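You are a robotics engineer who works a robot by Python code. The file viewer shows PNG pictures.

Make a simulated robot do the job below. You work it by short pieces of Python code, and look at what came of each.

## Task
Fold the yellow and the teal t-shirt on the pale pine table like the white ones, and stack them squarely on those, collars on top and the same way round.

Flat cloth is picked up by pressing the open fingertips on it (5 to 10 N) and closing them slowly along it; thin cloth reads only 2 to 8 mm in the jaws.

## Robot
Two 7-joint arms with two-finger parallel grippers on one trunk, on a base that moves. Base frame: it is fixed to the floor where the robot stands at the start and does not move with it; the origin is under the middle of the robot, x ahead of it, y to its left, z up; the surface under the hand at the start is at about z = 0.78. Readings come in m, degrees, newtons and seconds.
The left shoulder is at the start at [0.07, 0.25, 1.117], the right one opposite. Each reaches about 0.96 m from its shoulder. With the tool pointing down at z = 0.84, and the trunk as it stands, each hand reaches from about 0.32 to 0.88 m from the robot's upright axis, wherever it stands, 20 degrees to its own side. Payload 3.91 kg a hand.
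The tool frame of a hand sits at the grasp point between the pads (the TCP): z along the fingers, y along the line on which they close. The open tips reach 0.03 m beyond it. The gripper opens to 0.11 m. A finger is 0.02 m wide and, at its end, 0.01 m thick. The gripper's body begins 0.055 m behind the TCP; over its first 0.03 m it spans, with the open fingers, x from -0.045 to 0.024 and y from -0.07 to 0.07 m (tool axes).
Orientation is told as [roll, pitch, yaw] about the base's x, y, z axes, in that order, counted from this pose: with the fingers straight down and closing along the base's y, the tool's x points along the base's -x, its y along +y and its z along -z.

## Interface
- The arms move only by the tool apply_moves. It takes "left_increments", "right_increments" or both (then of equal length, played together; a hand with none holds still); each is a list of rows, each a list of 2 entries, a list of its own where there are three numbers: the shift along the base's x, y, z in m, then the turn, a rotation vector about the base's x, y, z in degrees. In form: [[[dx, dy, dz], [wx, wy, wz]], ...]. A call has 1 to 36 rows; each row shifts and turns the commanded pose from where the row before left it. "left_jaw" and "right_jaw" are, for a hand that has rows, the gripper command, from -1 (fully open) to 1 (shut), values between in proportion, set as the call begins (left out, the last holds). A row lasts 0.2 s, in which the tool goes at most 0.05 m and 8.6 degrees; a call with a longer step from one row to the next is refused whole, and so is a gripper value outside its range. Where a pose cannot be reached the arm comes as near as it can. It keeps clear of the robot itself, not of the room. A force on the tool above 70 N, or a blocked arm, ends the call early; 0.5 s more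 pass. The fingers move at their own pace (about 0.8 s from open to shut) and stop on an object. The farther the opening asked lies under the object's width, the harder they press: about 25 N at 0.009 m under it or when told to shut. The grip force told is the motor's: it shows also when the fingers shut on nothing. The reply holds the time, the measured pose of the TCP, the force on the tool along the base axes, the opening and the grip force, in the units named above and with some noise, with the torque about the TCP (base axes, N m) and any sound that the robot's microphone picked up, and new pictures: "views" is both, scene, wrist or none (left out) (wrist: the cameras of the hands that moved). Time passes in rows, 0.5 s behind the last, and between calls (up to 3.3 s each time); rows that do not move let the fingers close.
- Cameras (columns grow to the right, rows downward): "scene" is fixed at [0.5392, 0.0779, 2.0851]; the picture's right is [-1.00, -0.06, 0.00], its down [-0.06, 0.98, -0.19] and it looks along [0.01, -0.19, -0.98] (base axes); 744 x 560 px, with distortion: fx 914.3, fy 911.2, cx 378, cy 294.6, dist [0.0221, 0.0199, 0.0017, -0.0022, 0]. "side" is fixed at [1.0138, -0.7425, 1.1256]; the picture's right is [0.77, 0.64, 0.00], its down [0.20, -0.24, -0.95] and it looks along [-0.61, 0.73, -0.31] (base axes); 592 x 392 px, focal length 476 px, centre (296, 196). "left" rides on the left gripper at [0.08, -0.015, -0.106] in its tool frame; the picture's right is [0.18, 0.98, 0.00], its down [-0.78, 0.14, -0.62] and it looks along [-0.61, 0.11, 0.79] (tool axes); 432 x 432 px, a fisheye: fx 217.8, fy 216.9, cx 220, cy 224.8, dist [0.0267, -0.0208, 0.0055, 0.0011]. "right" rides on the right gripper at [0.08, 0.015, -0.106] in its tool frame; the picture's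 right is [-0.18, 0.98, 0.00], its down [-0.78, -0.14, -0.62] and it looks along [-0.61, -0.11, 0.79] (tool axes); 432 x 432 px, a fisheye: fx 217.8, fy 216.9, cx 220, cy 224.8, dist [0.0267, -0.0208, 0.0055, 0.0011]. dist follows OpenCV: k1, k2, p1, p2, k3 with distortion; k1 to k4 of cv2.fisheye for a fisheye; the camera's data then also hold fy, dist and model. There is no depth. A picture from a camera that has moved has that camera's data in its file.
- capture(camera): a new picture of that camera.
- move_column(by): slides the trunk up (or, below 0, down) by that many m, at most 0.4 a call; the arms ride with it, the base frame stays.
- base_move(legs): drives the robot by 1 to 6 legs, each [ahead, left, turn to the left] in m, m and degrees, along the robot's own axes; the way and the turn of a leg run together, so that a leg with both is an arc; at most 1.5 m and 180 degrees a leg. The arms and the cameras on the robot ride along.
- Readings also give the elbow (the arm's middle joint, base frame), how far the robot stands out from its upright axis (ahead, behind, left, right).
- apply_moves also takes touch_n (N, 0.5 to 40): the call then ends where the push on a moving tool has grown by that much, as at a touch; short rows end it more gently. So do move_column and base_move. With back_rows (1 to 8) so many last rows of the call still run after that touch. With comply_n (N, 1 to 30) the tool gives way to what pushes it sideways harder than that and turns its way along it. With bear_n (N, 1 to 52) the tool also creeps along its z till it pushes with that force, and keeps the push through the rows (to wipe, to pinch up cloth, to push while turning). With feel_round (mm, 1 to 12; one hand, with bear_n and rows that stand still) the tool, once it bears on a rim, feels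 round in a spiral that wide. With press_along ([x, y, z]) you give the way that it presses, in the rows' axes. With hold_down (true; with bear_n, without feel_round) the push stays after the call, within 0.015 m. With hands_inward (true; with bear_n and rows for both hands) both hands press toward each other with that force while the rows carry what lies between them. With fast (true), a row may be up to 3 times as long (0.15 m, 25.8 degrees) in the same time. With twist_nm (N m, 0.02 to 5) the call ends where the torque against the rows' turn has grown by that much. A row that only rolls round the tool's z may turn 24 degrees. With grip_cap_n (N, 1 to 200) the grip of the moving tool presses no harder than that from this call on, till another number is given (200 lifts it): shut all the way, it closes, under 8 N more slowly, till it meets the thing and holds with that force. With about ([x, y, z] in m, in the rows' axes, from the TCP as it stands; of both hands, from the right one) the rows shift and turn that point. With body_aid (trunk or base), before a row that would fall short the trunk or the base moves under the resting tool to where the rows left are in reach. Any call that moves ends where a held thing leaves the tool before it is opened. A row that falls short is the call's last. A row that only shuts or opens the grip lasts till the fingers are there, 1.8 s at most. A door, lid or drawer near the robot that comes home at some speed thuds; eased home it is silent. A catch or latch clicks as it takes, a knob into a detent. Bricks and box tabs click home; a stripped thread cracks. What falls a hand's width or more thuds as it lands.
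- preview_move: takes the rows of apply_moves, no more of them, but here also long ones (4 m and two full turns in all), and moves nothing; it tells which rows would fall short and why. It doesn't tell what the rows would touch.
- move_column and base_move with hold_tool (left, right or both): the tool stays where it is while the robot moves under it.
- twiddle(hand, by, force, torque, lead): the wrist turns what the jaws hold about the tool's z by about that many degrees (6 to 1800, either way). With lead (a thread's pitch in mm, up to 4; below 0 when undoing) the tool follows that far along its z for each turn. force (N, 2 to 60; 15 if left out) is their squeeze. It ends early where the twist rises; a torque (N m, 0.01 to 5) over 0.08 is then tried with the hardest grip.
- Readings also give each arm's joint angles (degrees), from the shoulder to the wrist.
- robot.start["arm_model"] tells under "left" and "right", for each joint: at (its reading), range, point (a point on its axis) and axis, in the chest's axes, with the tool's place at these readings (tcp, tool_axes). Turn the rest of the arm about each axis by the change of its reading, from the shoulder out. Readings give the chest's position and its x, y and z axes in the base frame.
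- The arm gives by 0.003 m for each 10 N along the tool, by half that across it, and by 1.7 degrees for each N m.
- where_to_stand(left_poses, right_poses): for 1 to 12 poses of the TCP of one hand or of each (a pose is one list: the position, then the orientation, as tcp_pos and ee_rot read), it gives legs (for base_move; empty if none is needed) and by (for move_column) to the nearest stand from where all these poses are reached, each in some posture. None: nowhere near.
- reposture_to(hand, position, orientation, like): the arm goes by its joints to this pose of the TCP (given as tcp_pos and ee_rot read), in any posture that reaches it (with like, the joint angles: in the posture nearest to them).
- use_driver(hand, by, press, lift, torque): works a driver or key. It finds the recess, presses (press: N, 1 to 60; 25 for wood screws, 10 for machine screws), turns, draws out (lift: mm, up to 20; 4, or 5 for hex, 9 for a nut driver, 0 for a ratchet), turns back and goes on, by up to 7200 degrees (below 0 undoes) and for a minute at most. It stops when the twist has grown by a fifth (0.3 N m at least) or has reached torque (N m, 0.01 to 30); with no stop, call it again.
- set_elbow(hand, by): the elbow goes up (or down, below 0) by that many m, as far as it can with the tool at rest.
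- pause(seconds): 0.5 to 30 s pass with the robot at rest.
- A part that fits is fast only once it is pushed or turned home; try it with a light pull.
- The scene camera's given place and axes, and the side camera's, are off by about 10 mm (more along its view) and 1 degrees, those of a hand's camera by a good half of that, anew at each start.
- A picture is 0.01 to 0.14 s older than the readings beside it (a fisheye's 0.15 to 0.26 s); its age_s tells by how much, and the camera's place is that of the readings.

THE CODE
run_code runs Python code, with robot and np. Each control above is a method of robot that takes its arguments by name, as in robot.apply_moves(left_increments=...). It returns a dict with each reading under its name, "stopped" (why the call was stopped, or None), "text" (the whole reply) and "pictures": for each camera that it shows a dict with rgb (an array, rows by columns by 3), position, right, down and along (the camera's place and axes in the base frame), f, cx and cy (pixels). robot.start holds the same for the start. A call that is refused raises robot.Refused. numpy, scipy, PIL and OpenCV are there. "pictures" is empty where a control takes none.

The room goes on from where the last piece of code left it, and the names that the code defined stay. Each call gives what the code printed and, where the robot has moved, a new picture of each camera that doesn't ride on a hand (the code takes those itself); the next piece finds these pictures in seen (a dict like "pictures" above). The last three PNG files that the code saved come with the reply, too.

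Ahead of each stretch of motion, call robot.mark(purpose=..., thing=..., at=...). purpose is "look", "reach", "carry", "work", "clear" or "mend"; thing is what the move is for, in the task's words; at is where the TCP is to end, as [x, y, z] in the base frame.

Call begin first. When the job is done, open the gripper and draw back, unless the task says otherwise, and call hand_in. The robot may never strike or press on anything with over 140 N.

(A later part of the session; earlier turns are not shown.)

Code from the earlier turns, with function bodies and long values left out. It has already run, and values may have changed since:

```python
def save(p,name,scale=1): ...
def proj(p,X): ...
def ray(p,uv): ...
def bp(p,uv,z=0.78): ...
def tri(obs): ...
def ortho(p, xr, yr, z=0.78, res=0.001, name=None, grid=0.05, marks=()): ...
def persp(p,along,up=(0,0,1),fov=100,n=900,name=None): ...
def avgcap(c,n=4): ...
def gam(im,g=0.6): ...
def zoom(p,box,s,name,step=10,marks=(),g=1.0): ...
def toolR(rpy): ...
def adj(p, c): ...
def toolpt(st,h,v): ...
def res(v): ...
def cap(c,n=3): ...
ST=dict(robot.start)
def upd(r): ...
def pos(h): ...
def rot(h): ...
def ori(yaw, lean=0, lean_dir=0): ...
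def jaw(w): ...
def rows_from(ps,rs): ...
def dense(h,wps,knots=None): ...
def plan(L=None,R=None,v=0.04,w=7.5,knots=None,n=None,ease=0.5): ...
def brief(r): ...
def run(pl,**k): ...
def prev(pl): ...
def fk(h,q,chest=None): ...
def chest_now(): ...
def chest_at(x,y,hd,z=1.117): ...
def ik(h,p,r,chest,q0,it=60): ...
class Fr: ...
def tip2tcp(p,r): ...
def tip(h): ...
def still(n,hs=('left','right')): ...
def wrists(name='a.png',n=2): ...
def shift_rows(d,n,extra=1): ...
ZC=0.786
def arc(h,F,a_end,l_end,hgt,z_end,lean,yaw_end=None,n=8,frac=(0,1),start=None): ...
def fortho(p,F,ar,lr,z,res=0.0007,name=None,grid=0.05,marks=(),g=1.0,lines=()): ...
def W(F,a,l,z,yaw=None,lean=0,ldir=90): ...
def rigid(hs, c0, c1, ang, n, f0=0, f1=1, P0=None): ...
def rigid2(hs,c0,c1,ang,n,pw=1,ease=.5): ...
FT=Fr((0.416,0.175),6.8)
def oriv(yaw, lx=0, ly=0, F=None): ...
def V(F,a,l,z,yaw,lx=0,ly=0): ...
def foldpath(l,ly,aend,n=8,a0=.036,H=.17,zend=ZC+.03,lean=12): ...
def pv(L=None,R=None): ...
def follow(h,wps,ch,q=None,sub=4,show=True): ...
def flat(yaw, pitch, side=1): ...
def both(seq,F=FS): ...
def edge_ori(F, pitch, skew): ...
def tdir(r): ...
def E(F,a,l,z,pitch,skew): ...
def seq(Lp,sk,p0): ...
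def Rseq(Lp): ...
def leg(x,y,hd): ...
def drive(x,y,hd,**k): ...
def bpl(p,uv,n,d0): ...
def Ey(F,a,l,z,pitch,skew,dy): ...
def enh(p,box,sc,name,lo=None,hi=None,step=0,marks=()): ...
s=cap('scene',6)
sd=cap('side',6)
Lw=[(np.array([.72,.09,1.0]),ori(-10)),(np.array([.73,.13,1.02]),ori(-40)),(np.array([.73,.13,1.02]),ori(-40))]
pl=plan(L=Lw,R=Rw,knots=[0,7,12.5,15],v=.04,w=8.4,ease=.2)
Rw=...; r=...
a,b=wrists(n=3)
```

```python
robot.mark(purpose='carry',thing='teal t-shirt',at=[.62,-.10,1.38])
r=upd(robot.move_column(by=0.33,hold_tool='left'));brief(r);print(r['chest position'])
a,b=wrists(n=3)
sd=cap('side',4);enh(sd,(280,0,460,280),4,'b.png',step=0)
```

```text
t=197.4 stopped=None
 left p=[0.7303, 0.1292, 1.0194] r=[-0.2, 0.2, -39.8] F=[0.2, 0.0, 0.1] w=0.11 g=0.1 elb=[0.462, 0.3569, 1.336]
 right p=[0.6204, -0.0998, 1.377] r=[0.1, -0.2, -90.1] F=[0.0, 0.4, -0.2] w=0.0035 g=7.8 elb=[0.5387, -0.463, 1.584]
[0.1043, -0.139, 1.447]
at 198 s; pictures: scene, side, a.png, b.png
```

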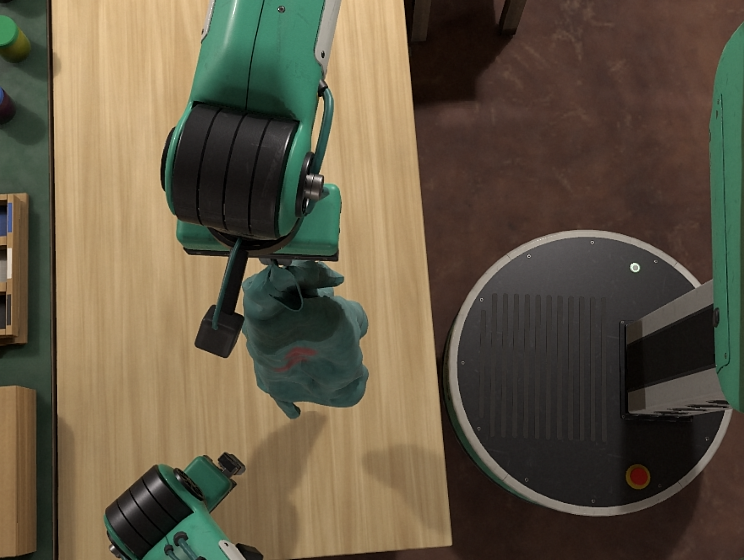

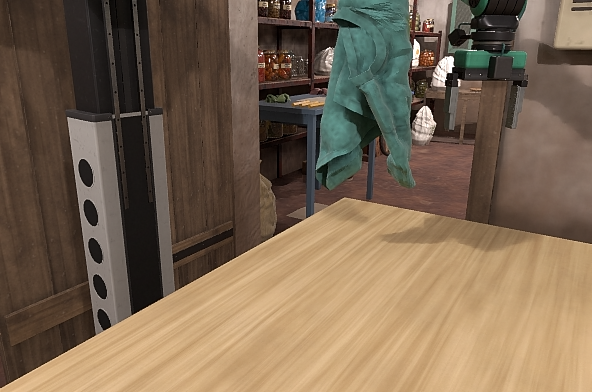

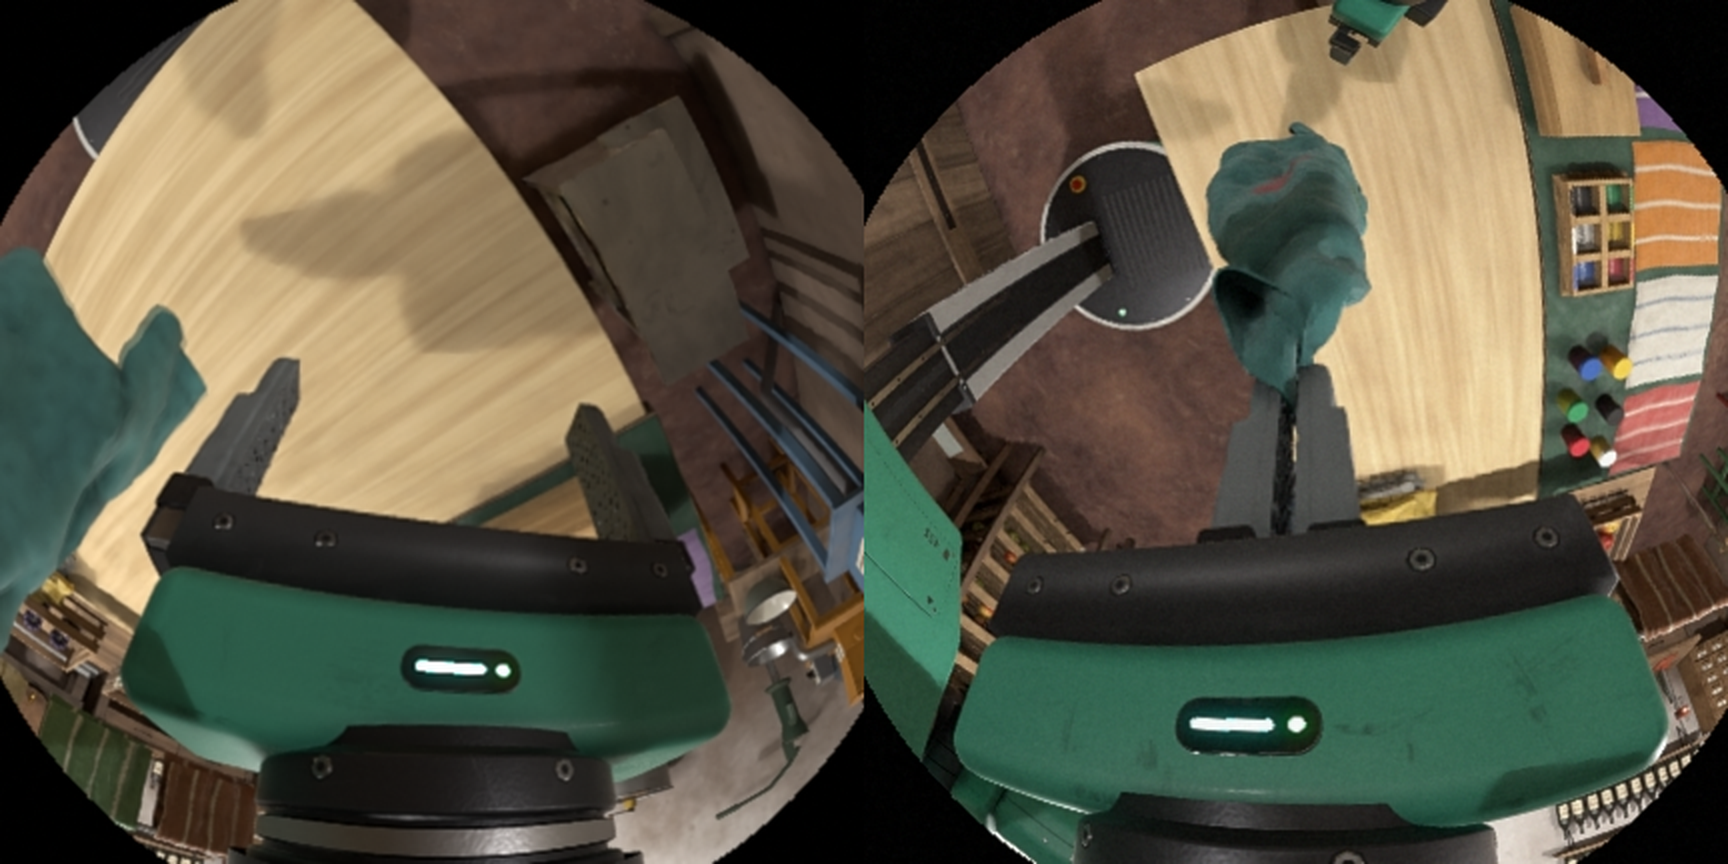

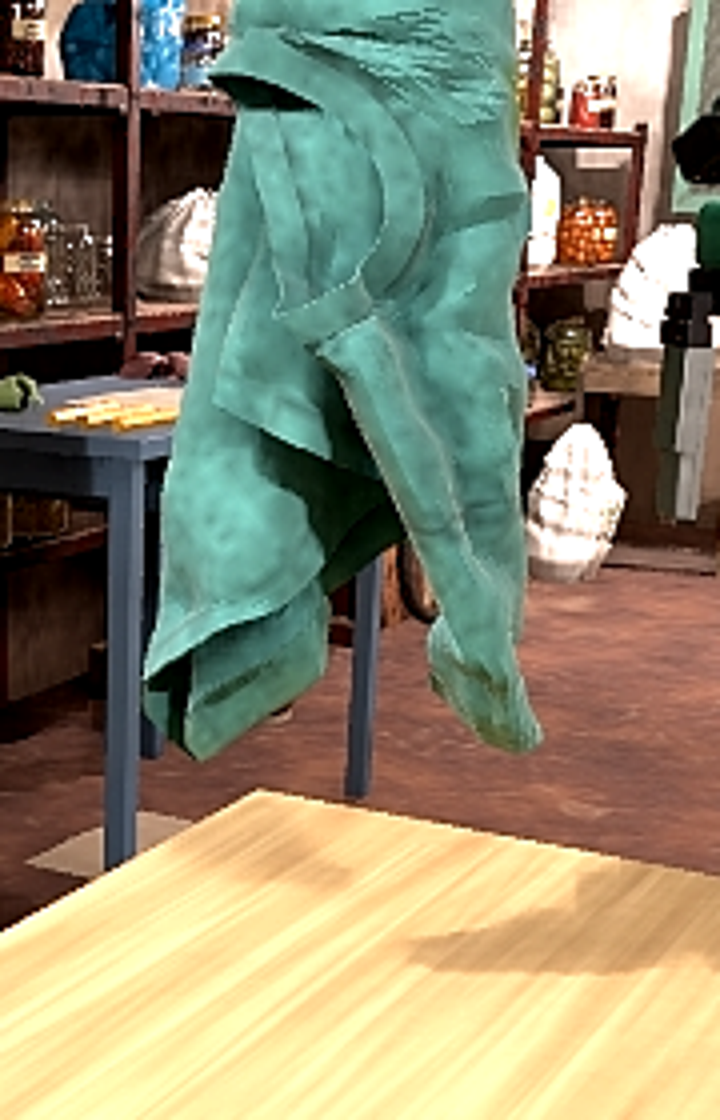

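```python
s=cap('scene',4)
enh(s,(235,340,375,430),8,'a.png',step=10)
enh(a,(0,110,130,300),6,'b.png',step=10)
enh(sd,(360,110,440,200),11,'c.png',step=10)
for n,obs in [('A',[(sd,(412,186)),(s,(297,417))]),('B',[(sd,(388,165)),(s,(297,417))]),('A-L1',[(sd,(412,186)),(a,(80,153))]),('A-L2',[(sd,(412,186)),(a,(102,194))]),('B-L1',[(sd,(388,165)),(a,(80,153))])]:
    X,e=tri(obs);print(n,X.round(3),np.round(e,1),'L',proj(a,X).round(0),'S',proj(s,X).round(0),'R',proj(b,X).round(0))
```

```text
A [0.644 0.02  0.885] [7.3 9.8] L [111. 145.] S [288. 421.] R [221.  62.]
B [0.622 0.012 0.921] [5.  6.9] L [ 82. 144.] S [303. 414.] R [212.  66.]
A-L1 [ 0.645 -0.002  0.9  ] [12.8 16.6] L [ 95. 159.] S [287. 403.] R [223.  70.]
A-L2 [ 0.684 -0.03   0.903] [1.7 2. ] L [100. 193.] S [258. 380.] R [240.  78.]
B-L1 [ 0.624 -0.001  0.922] [2.8 3.9] L [ 76. 152.] S [302. 404.] R [214.  71.]
at 198 s; pictures: a.png, b.png, c.png
```

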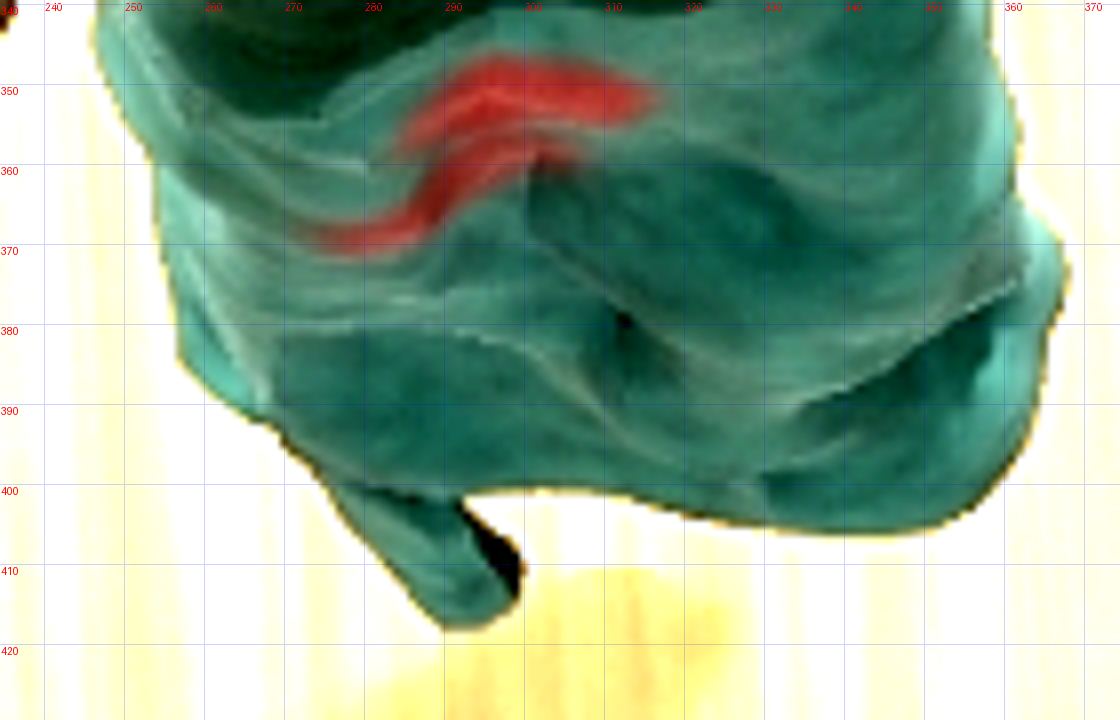

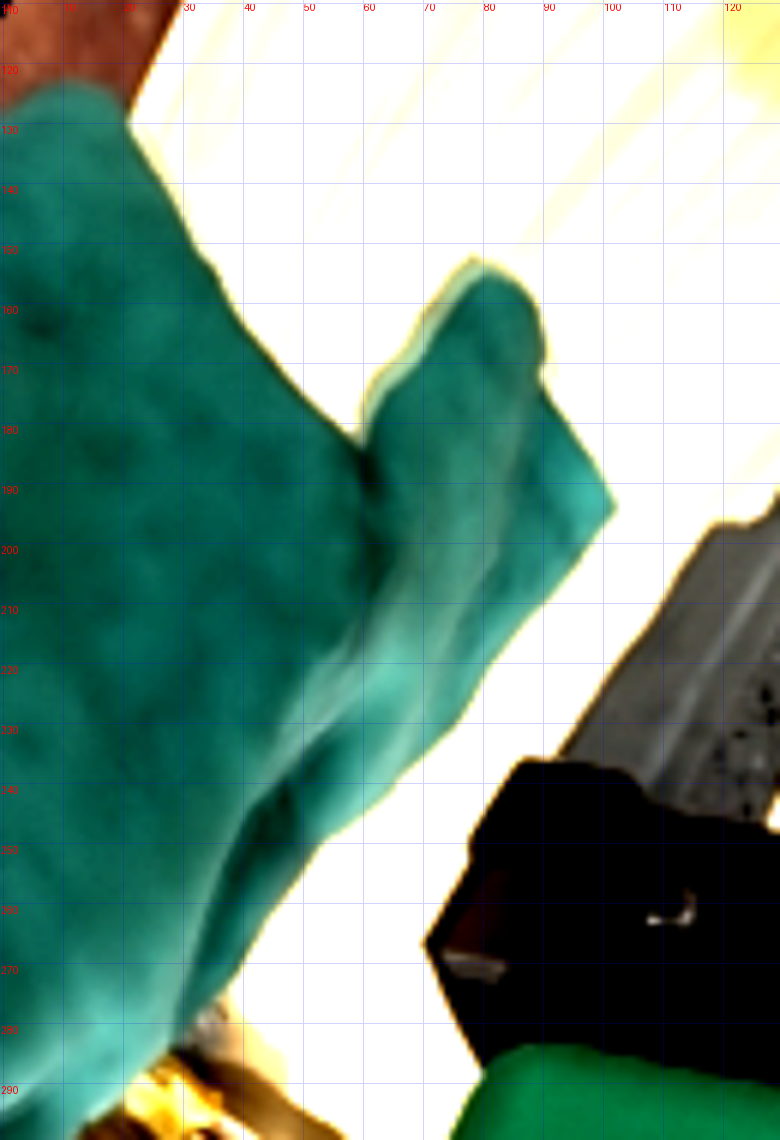

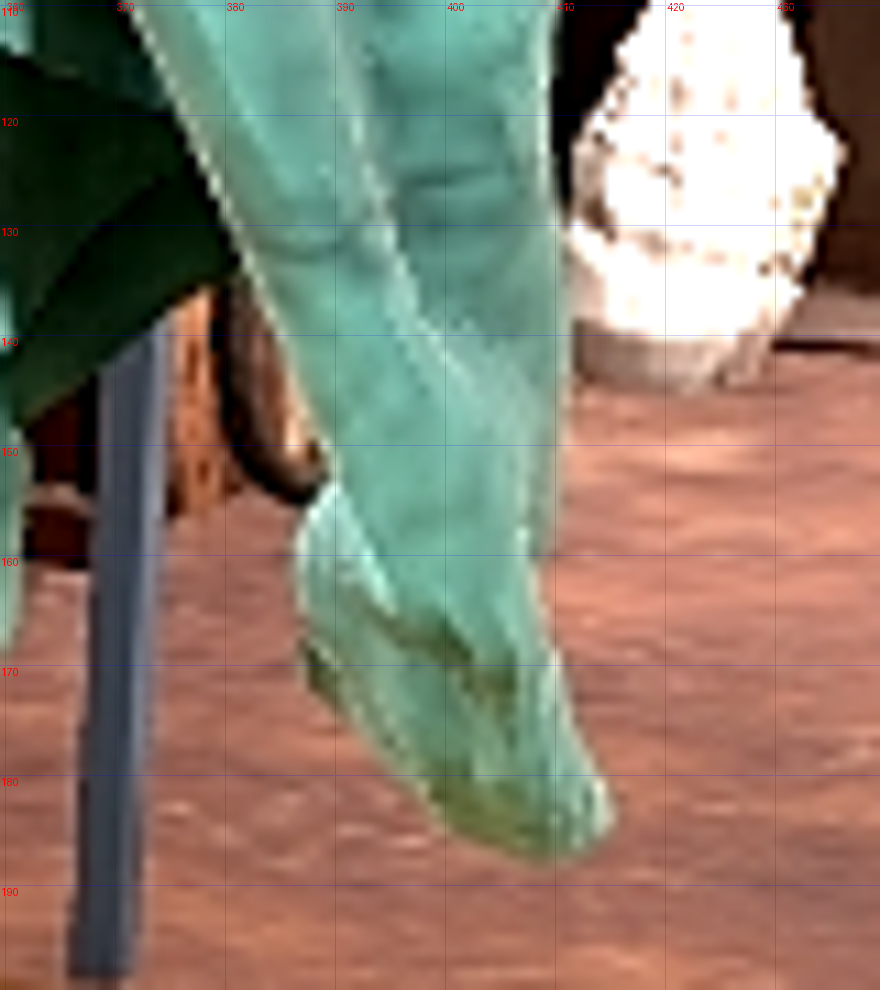

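```python
Rw=[(np.array([.665,-.11,1.29]),ori(-88)),(np.array([.675,-.22,1.18]),ori(-85)),(np.array([.68,-.40,1.07]),ori(-83))]
Lw=[(np.array([.735,.11,1.01]),ori(-50)),(np.array([.735,.07,.99]),ori(-65)),(np.array([.73,.02,.96]),ori(-83))]
pl=plan(L=Lw,R=Rw,knots=[0,2,5,9],v=.035,ease=.5);r=prev(pl)
robot.mark(purpose='carry',thing='teal t-shirt',at=Rw[-1][0].tolist())
r=run(pl)
a,b=wrists(n=3)
s=cap('scene',4);enh(s,(200,100,400,440),3,'b.png',step=0)
sd=cap('side',4);enh(sd,(180,60,480,290),4,'c.png',step=0)
```

```text
19 rows: every row is in reach
t=203.0 stopped=None
 left p=[0.7302, 0.0201, 0.961] r=[0.0, 0.0, -83.2] F=[0.3, 0.0, 0.7] w=0.11 g=0.1 elb=[0.501, 0.276, 1.302]
 right p=[0.6795, -0.3998, 1.0719] r=[-0.3, 0.2, -83.3] F=[0.1, 0.2, 0.2] w=0.0035 g=8.4 elb=[0.4672, -0.6579, 1.4299]
 | left joints allow a turn about the tool's z of: [140.0, -210.0] / right joints allow a turn about the tool's z of: [210.0, -130.0]
at 203 s; pictures: scene, side, a.png, b.png, c.png
```

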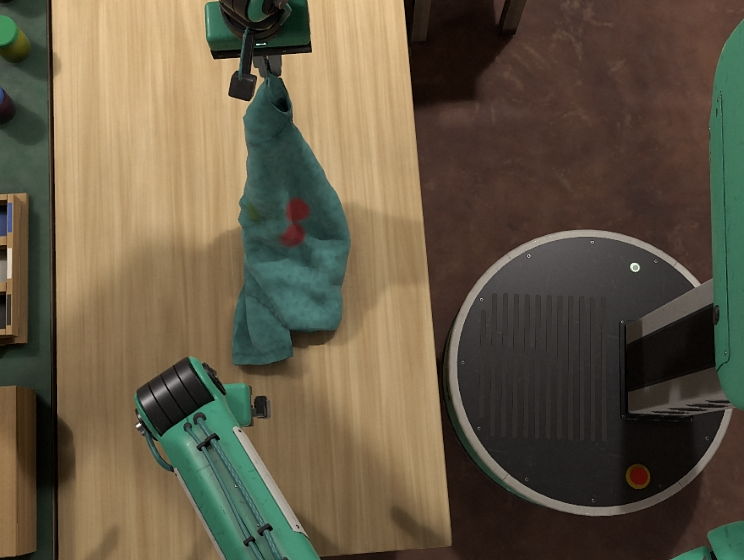

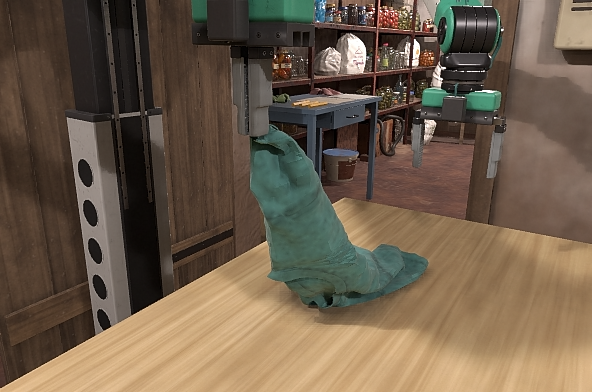

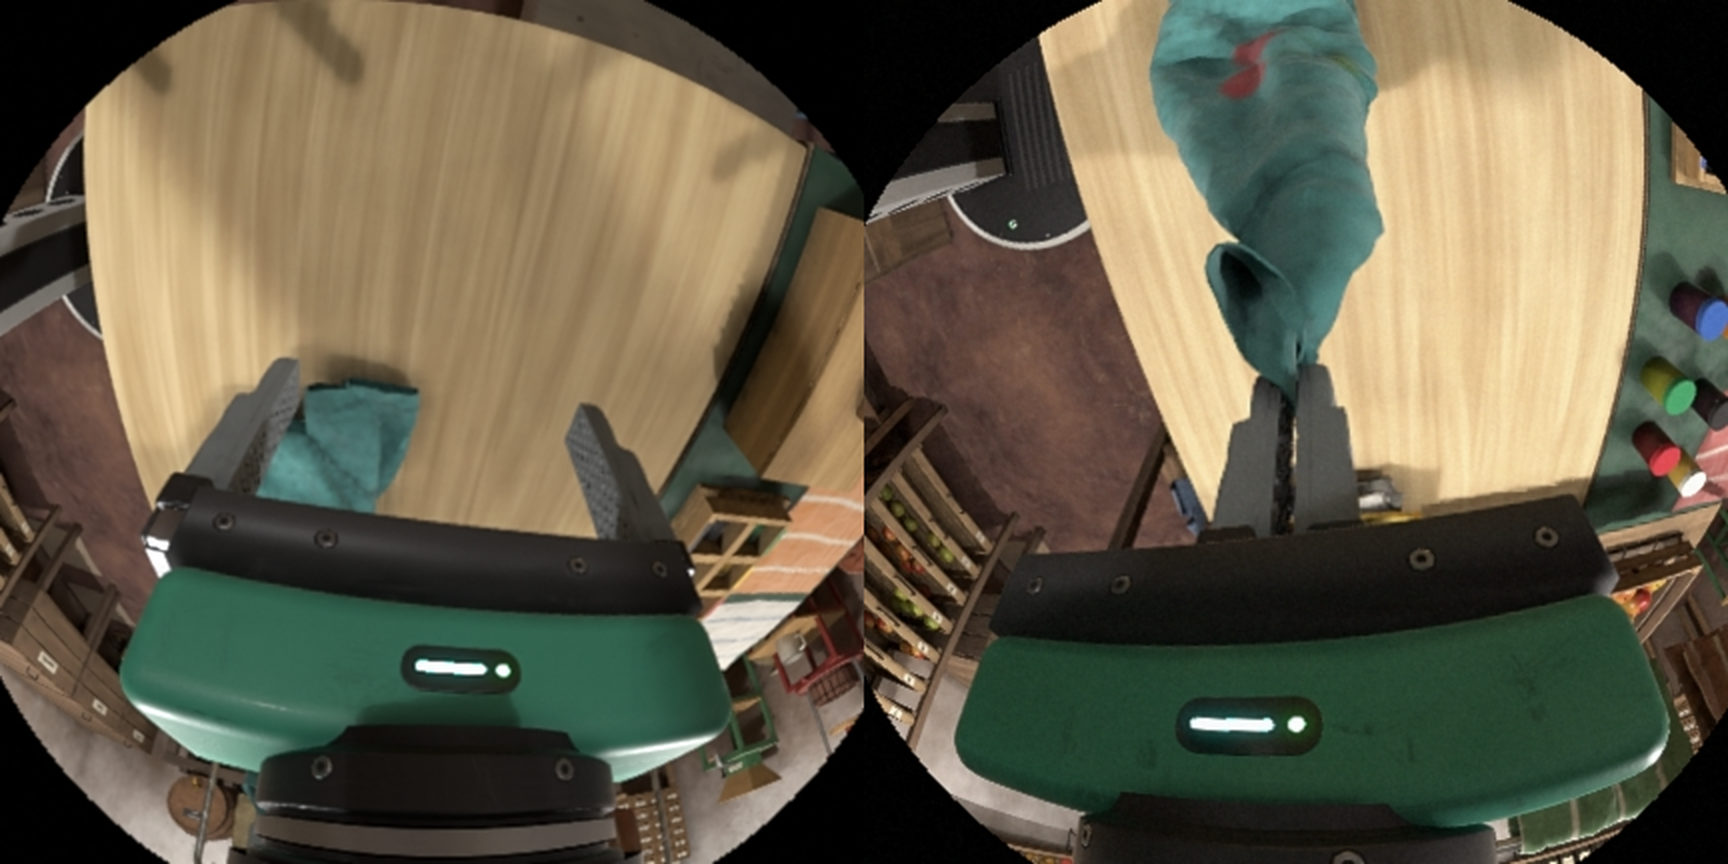

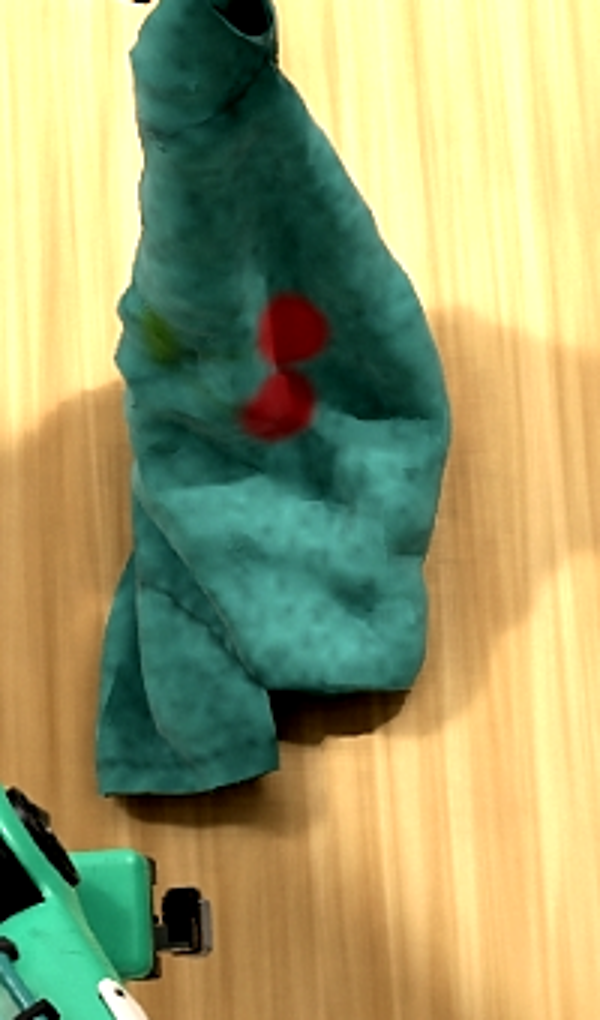

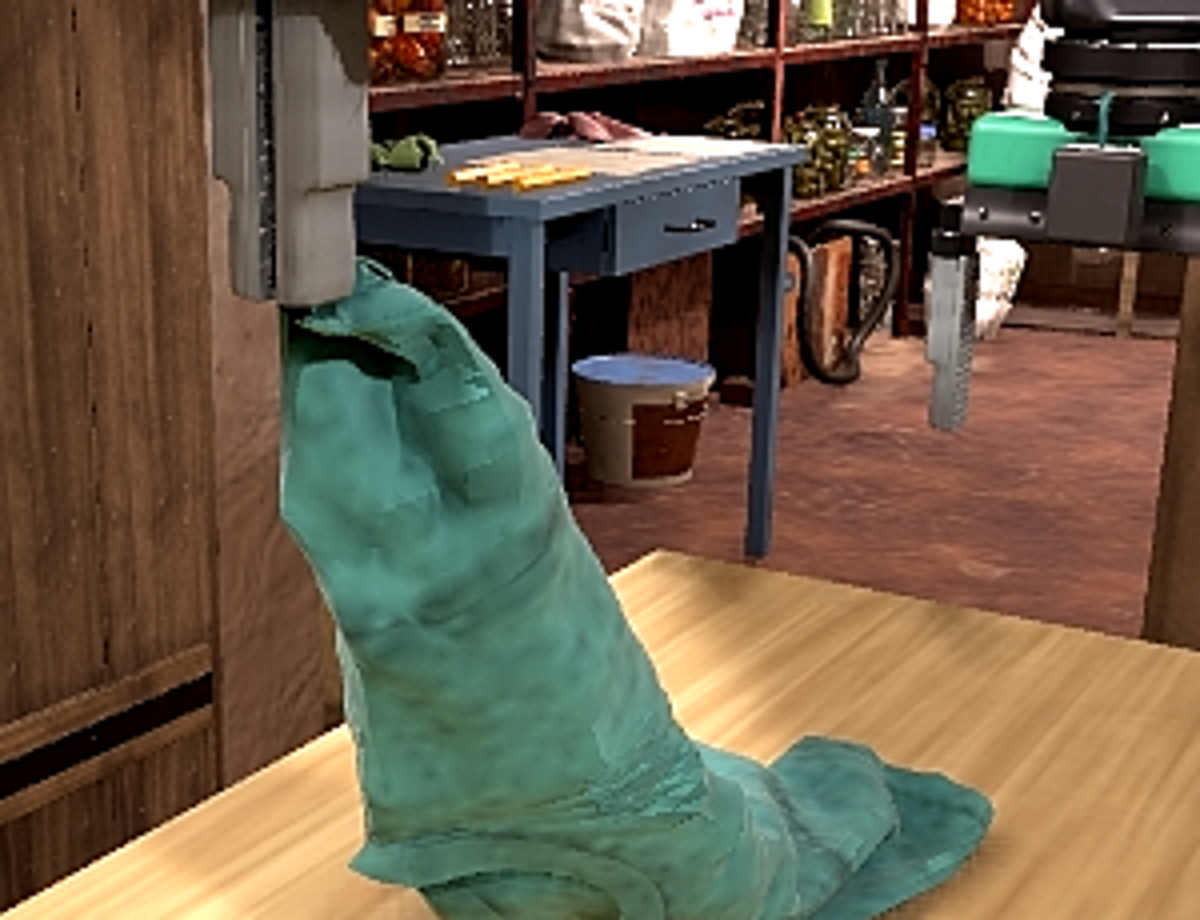

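```python
c_l=bp(a,(209,195),ZC+.003);c_s=bp(s,(232.5,364.5),ZC+.003);print(c_l,c_s)
g=np.array([c_l[0]-.019,c_l[1]-.02,0])
Lw=[(g+[0,.005,.87],ori(-85)),(g+[0,0,.822],ori(-88))]
pl=plan(L=Lw,v=.035,ease=.7);r=prev(pl)
robot.mark(purpose='reach',thing='teal t-shirt',at=Lw[-1][0].tolist())
r=run(pl,left_jaw=jaw(.042))
r=run(still(5,['left']),bear_n=7)
a=cap('left');save(a,'a.png',2)
```

```text
[ 0.73532298 -0.05884203  0.789     ] [ 0.73603497 -0.06094666  0.789     ]
8 rows: every row is in reach
t=205.1 stopped=None
 left p=[0.7156, -0.0792, 0.8216] r=[-0.2, -0.1, -87.8] F=[0.1, -0.2, 0.6] w=0.0417 g=0.1 elb=[0.494, 0.141, 1.2189]
 right p=[0.6792, -0.4007, 1.0716] r=[-0.3, 0.3, -83.3] F=[0.1, 0.2, 0.2] w=0.0035 g=8.2 elb=[0.4672, -0.6579, 1.4299]
 | left joints allow a turn about the tool's z of: [130.0, -220.0]
t=206.3 stopped=None
 left p=[0.7163, -0.0792, 0.8164] r=[-0.3, -0.1, -87.8] F=[-0.4, -0.6, 4.3] w=0.0417 g=0.3 elb=[0.4921, 0.1358, 1.2159]
 right p=[0.6789, -0.4008, 1.0718] r=[-0.3, 0.3, -83.3] F=[0.2, 0.2, 0.2] w=0.0035 g=8.2 elb=[0.4672, -0.6579, 1.4299]
 | left joints allow a turn about the tool's z of: [130.0, -220.0]
at 206 s; pictures: scene, side, a.png
```

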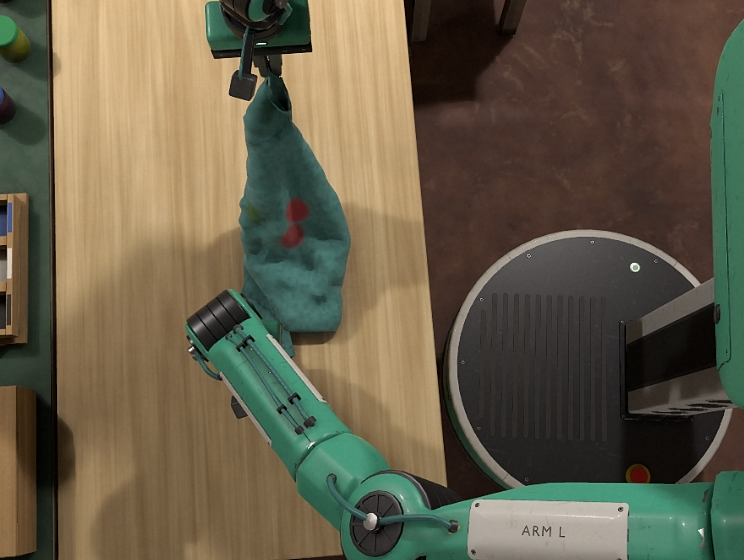

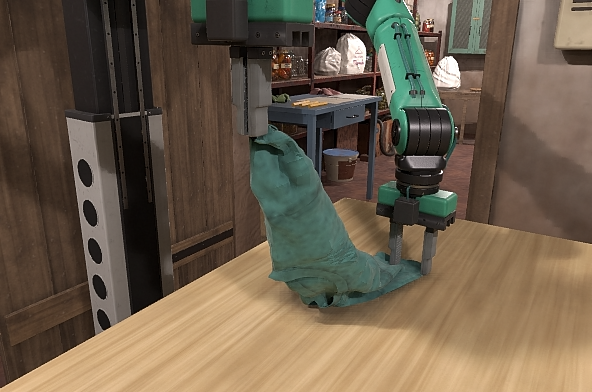

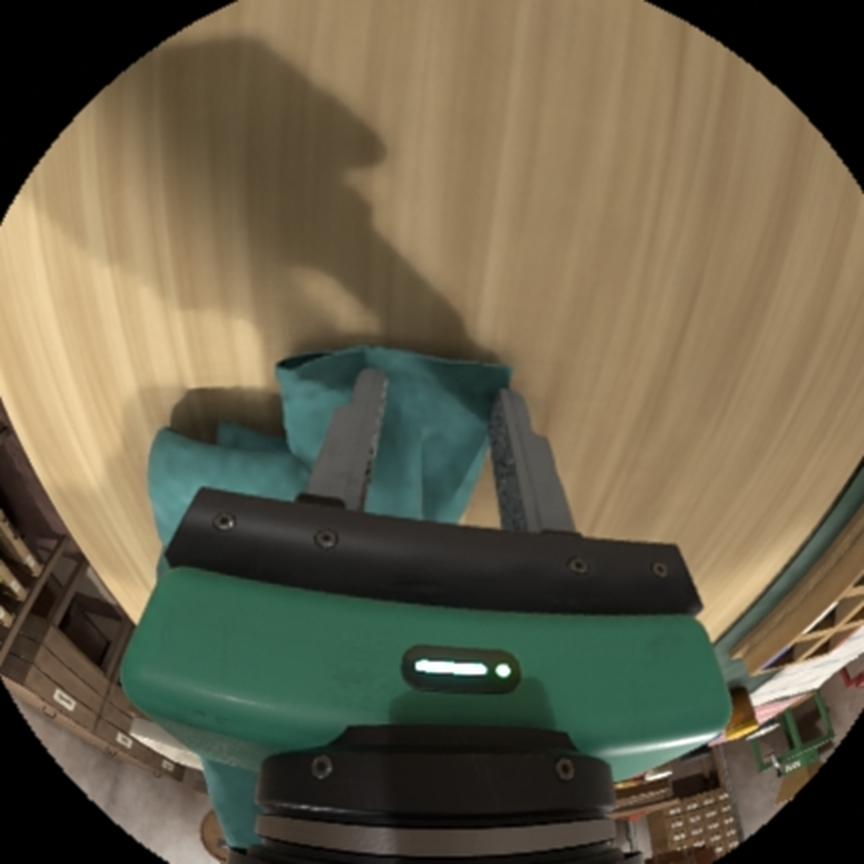

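```python
robot.mark(purpose='work',thing='teal t-shirt',at=pos('left').tolist())
r=run(still(6,['left']),bear_n=7,left_jaw=1,grip_cap_n=25)
if r['left_grip_width']>.002:
    Lc=-.38
    Lw=[(pos('left')+[0,0,.10],ori(-87)),(FT.w(.275,Lc+.17,1.10),ori(-85)),(FT.w(.27,Lc+.235,1.29),ori(-83.2))]
    Rw=[(pos('right')+[0,0,.03],ori(-83.2)),(FT.w(.24,Lc-.225,1.19),ori(-83.2)),(FT.w(.27,Lc-.235,1.29),ori(-83.2))]
    pl=plan(L=Lw,R=Rw,knots=[0,2.3,6.5,11],v=.04,ease=.6);prev(pl)
    robot.mark(purpose='carry',thing='teal t-shirt',at=Lw[-1][0].tolist())
    r=run(pl)
a,b=wrists(n=3)
```

```text
t=212.8 stopped=None
 left p=[0.7161, -0.0797, 0.8162] r=[-0.2, 0.0, -87.8] F=[0.1, 0.4, 7.4] w=0.0055 g=4.4 elb=[0.4909, 0.1348, 1.2149]
 right p=[0.6789, -0.4006, 1.0719] r=[-0.3, 0.2, -83.3] F=[0.1, 0.3, -0.1] w=0.0035 g=7.8 elb=[0.4672, -0.6579, 1.4299]
 | left joints allow a turn about the tool's z of: [130.0, -220.0]
19 rows: every row is in reach
t=217.6 stopped=None
 left p=[0.7006, 0.0641, 1.2877] r=[0.1, -0.3, -83.2] F=[0.2, -1.0, 0.3] w=0.0051 g=3.4 elb=[0.4761, 0.3641, 1.4511]
 right p=[0.7572, -0.4033, 1.2895] r=[0.1, 0.0, -82.7] F=[0.0, 1.2, 0.2] w=0.0035 g=8.1 elb=[0.4711, -0.644, 1.52]
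 | left joints allow a turn about the tool's z of: [140.0, -200.0] / right joints allow a turn about the tool's z of: [230.0, -120.0]
at 219 s; pictures: scene, side, a.png
```

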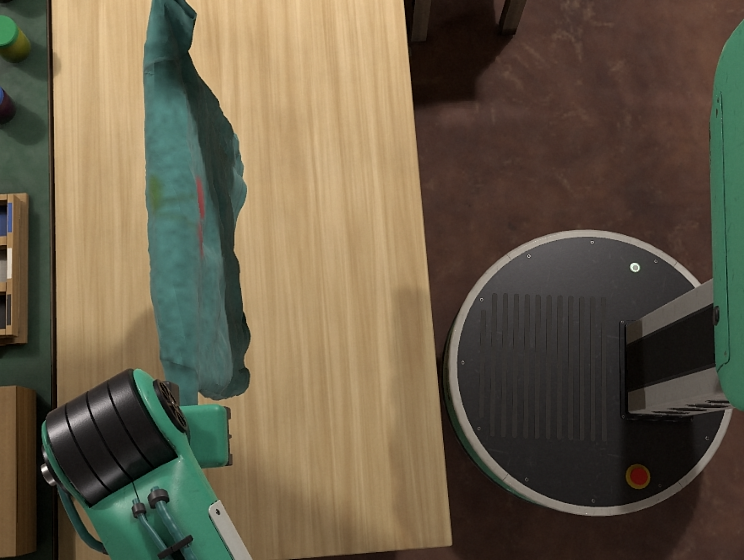

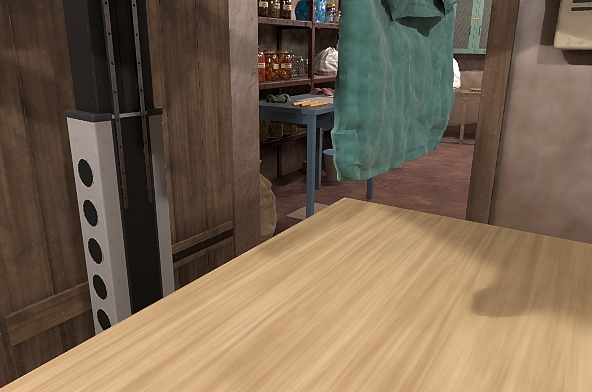

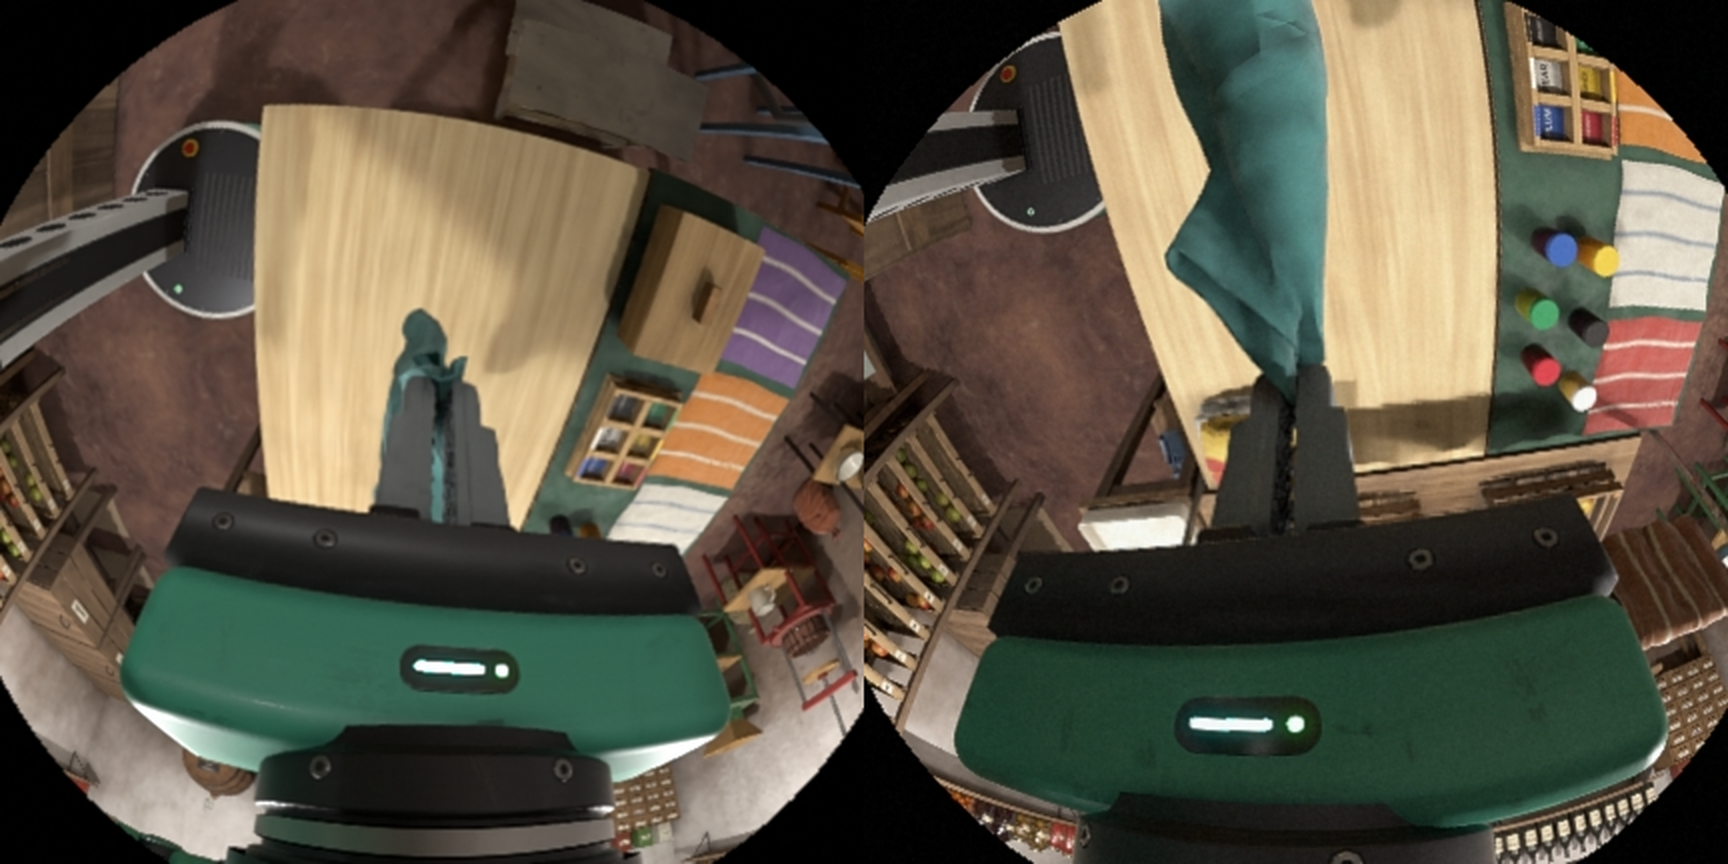

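```python
def pair(d,z,lean,half=.238,Lc=-.38):
    r=ori(-83.2,lean,186.8)
    return (tip2tcp(FT.w(d,Lc+half,z),r),r),(tip2tcp(FT.w(d,Lc-half,z),r),r)
seq1=[pair(.38,1.235,15),pair(.485,1.175,28)]
seq2=[pair(.475,1.13,28),pair(.43,1.08,28),pair(.35,1.005,30),pair(.26,.92,30),pair(.18,.85,30),pair(.125,.808,30)]
r=pv([x[0] for x in seq1+seq2],[x[1] for x in seq1+seq2])
if 'every row' in r['text']:
    robot.mark(purpose='carry',thing='teal t-shirt',at=seq2[-1][0][0].tolist())
    r=run(plan(L=[x[0] for x in seq1],R=[x[1] for x in seq1],v=.025,ease=1),left_jaw=1,right_jaw=1,grip_cap_n=200)
    sd=cap('side');a,b=wrists()
    for uv in [(480,200),(520,230)]: pass
```

```text
8 rows: right hand would fall short: row 8 (row 8: joint 5 at its end (1 is at the shoulder); short by 0.02 m and 0.0 degrees; another posture of the arm reaches the last pose; with body_aid the robot looks for a place from which the rows are in reach)
at 219 s; pictures: scene, side
```

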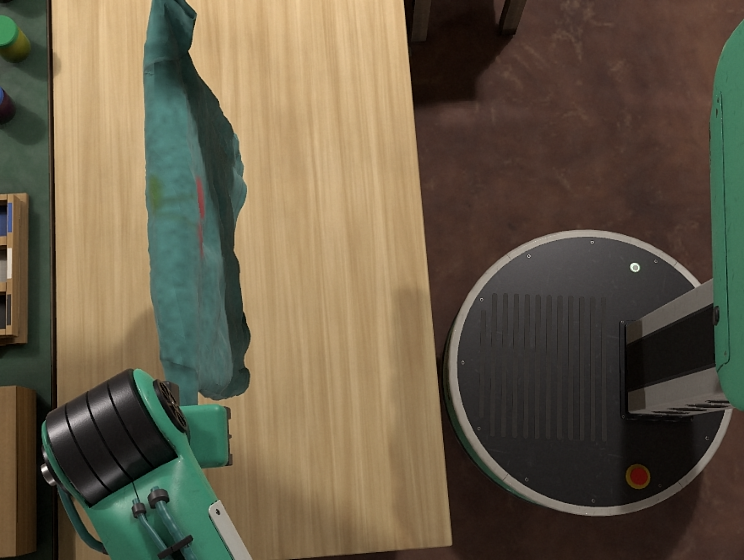

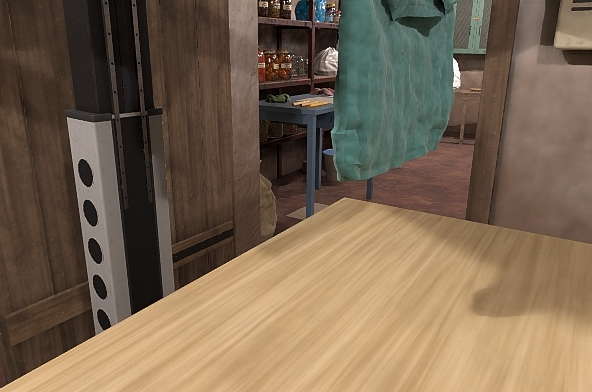

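```python
seq1=[pair(.38,1.235,10),pair(.485,1.175,20)]
seq2=[pair(.475,1.13,20),pair(.43,1.08,20),pair(.35,1.005,18),pair(.26,.92,15),pair(.18,.85,12),pair(.125,.803,10)]
r=pv([x[0] for x in seq1+seq2],[x[1] for x in seq1+seq2])
if 'every row' in r['text']:
    robot.mark(purpose='carry',thing='teal t-shirt',at=seq2[-1][0][0].tolist())
    r=run(plan(L=[x[0] for x in seq1],R=[x[1] for x in seq1],v=.025,ease=1),left_jaw=1,right_jaw=1,grip_cap_n=200)
    sd=cap('side');a,b=wrists()
```

```text
8 rows: every row is in reach
t=222.3 stopped=None
 left p=[0.9045, 0.0902, 1.2026] r=[20.0, -0.1, -83.2] F=[-0.6, -0.7, -0.3] w=0.0051 g=4.0 elb=[0.524, 0.286, 1.4119]
 right p=[0.9611, -0.382, 1.2024] r=[19.9, 0.0, -83.3] F=[-0.1, 1.5, 0.3] w=0.0035 g=7.7 elb=[0.548, -0.5211, 1.4468]
 | left joints allow a turn about the tool's z of: [130.0, -220.0] / right joints allow a turn about the tool's z of: [240.0, -100.0]
at 223 s; pictures: scene, side, a.png
```

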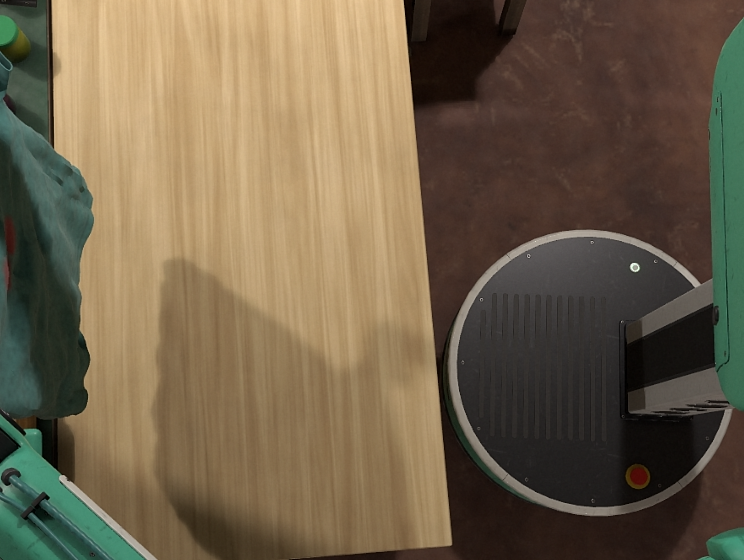

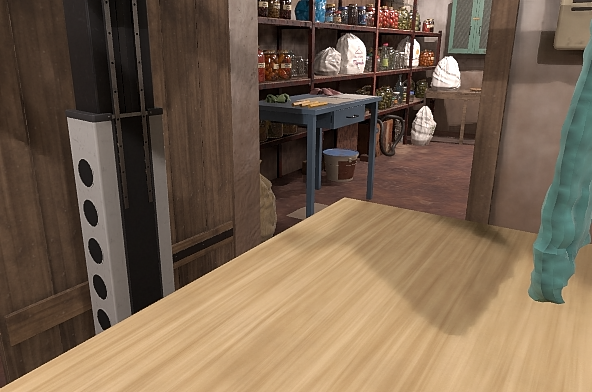

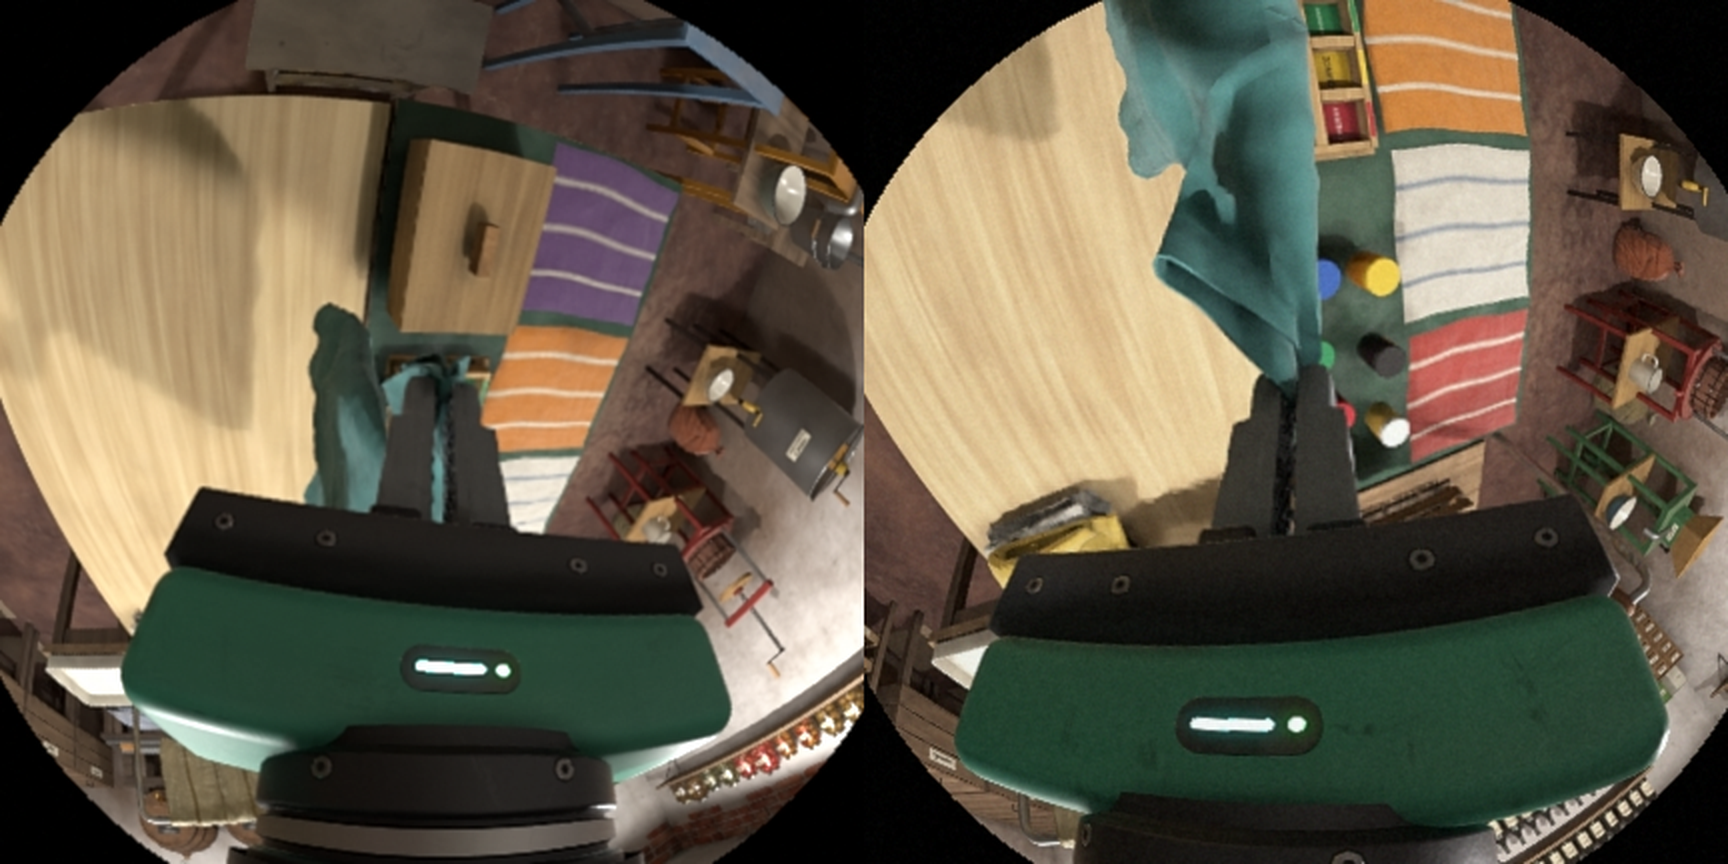

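```python
seq2=[pair(.47,1.135,20),pair(.42,1.085,20),pair(.34,1.01,18),pair(.255,.925,15),pair(.175,.853,12),pair(.12,.803,10)]
r=run(plan(L=[x[0] for x in seq2],R=[x[1] for x in seq2],v=.035,ease=.6))
a,b=wrists(n=3)
s=cap('scene',4);fortho(s,FT,(-.06,.56),(-.72,-.05),ZC+.006,name='b.png',g=.75)
```

```text
t=227.9 stopped=None
 left p=[0.5474, 0.0472, 0.8325] r=[10.1, 0.4, -83.2] F=[0.1, -1.4, 0.4] w=0.0051 g=4.2 elb=[0.4162, 0.3339, 1.229]
 right p=[0.6022, -0.4254, 0.8334] r=[10.5, 0.1, -83.4] F=[-0.2, 1.7, 0.3] w=0.0035 g=7.3 elb=[0.4442, -0.642, 1.3009]
 | left joints allow a turn about the tool's z of: [200.0, -250.0] / right joints allow a turn about the tool's z of: [250.0, -170.0]
at 228 s; pictures: scene, side, a.png, b.png
```

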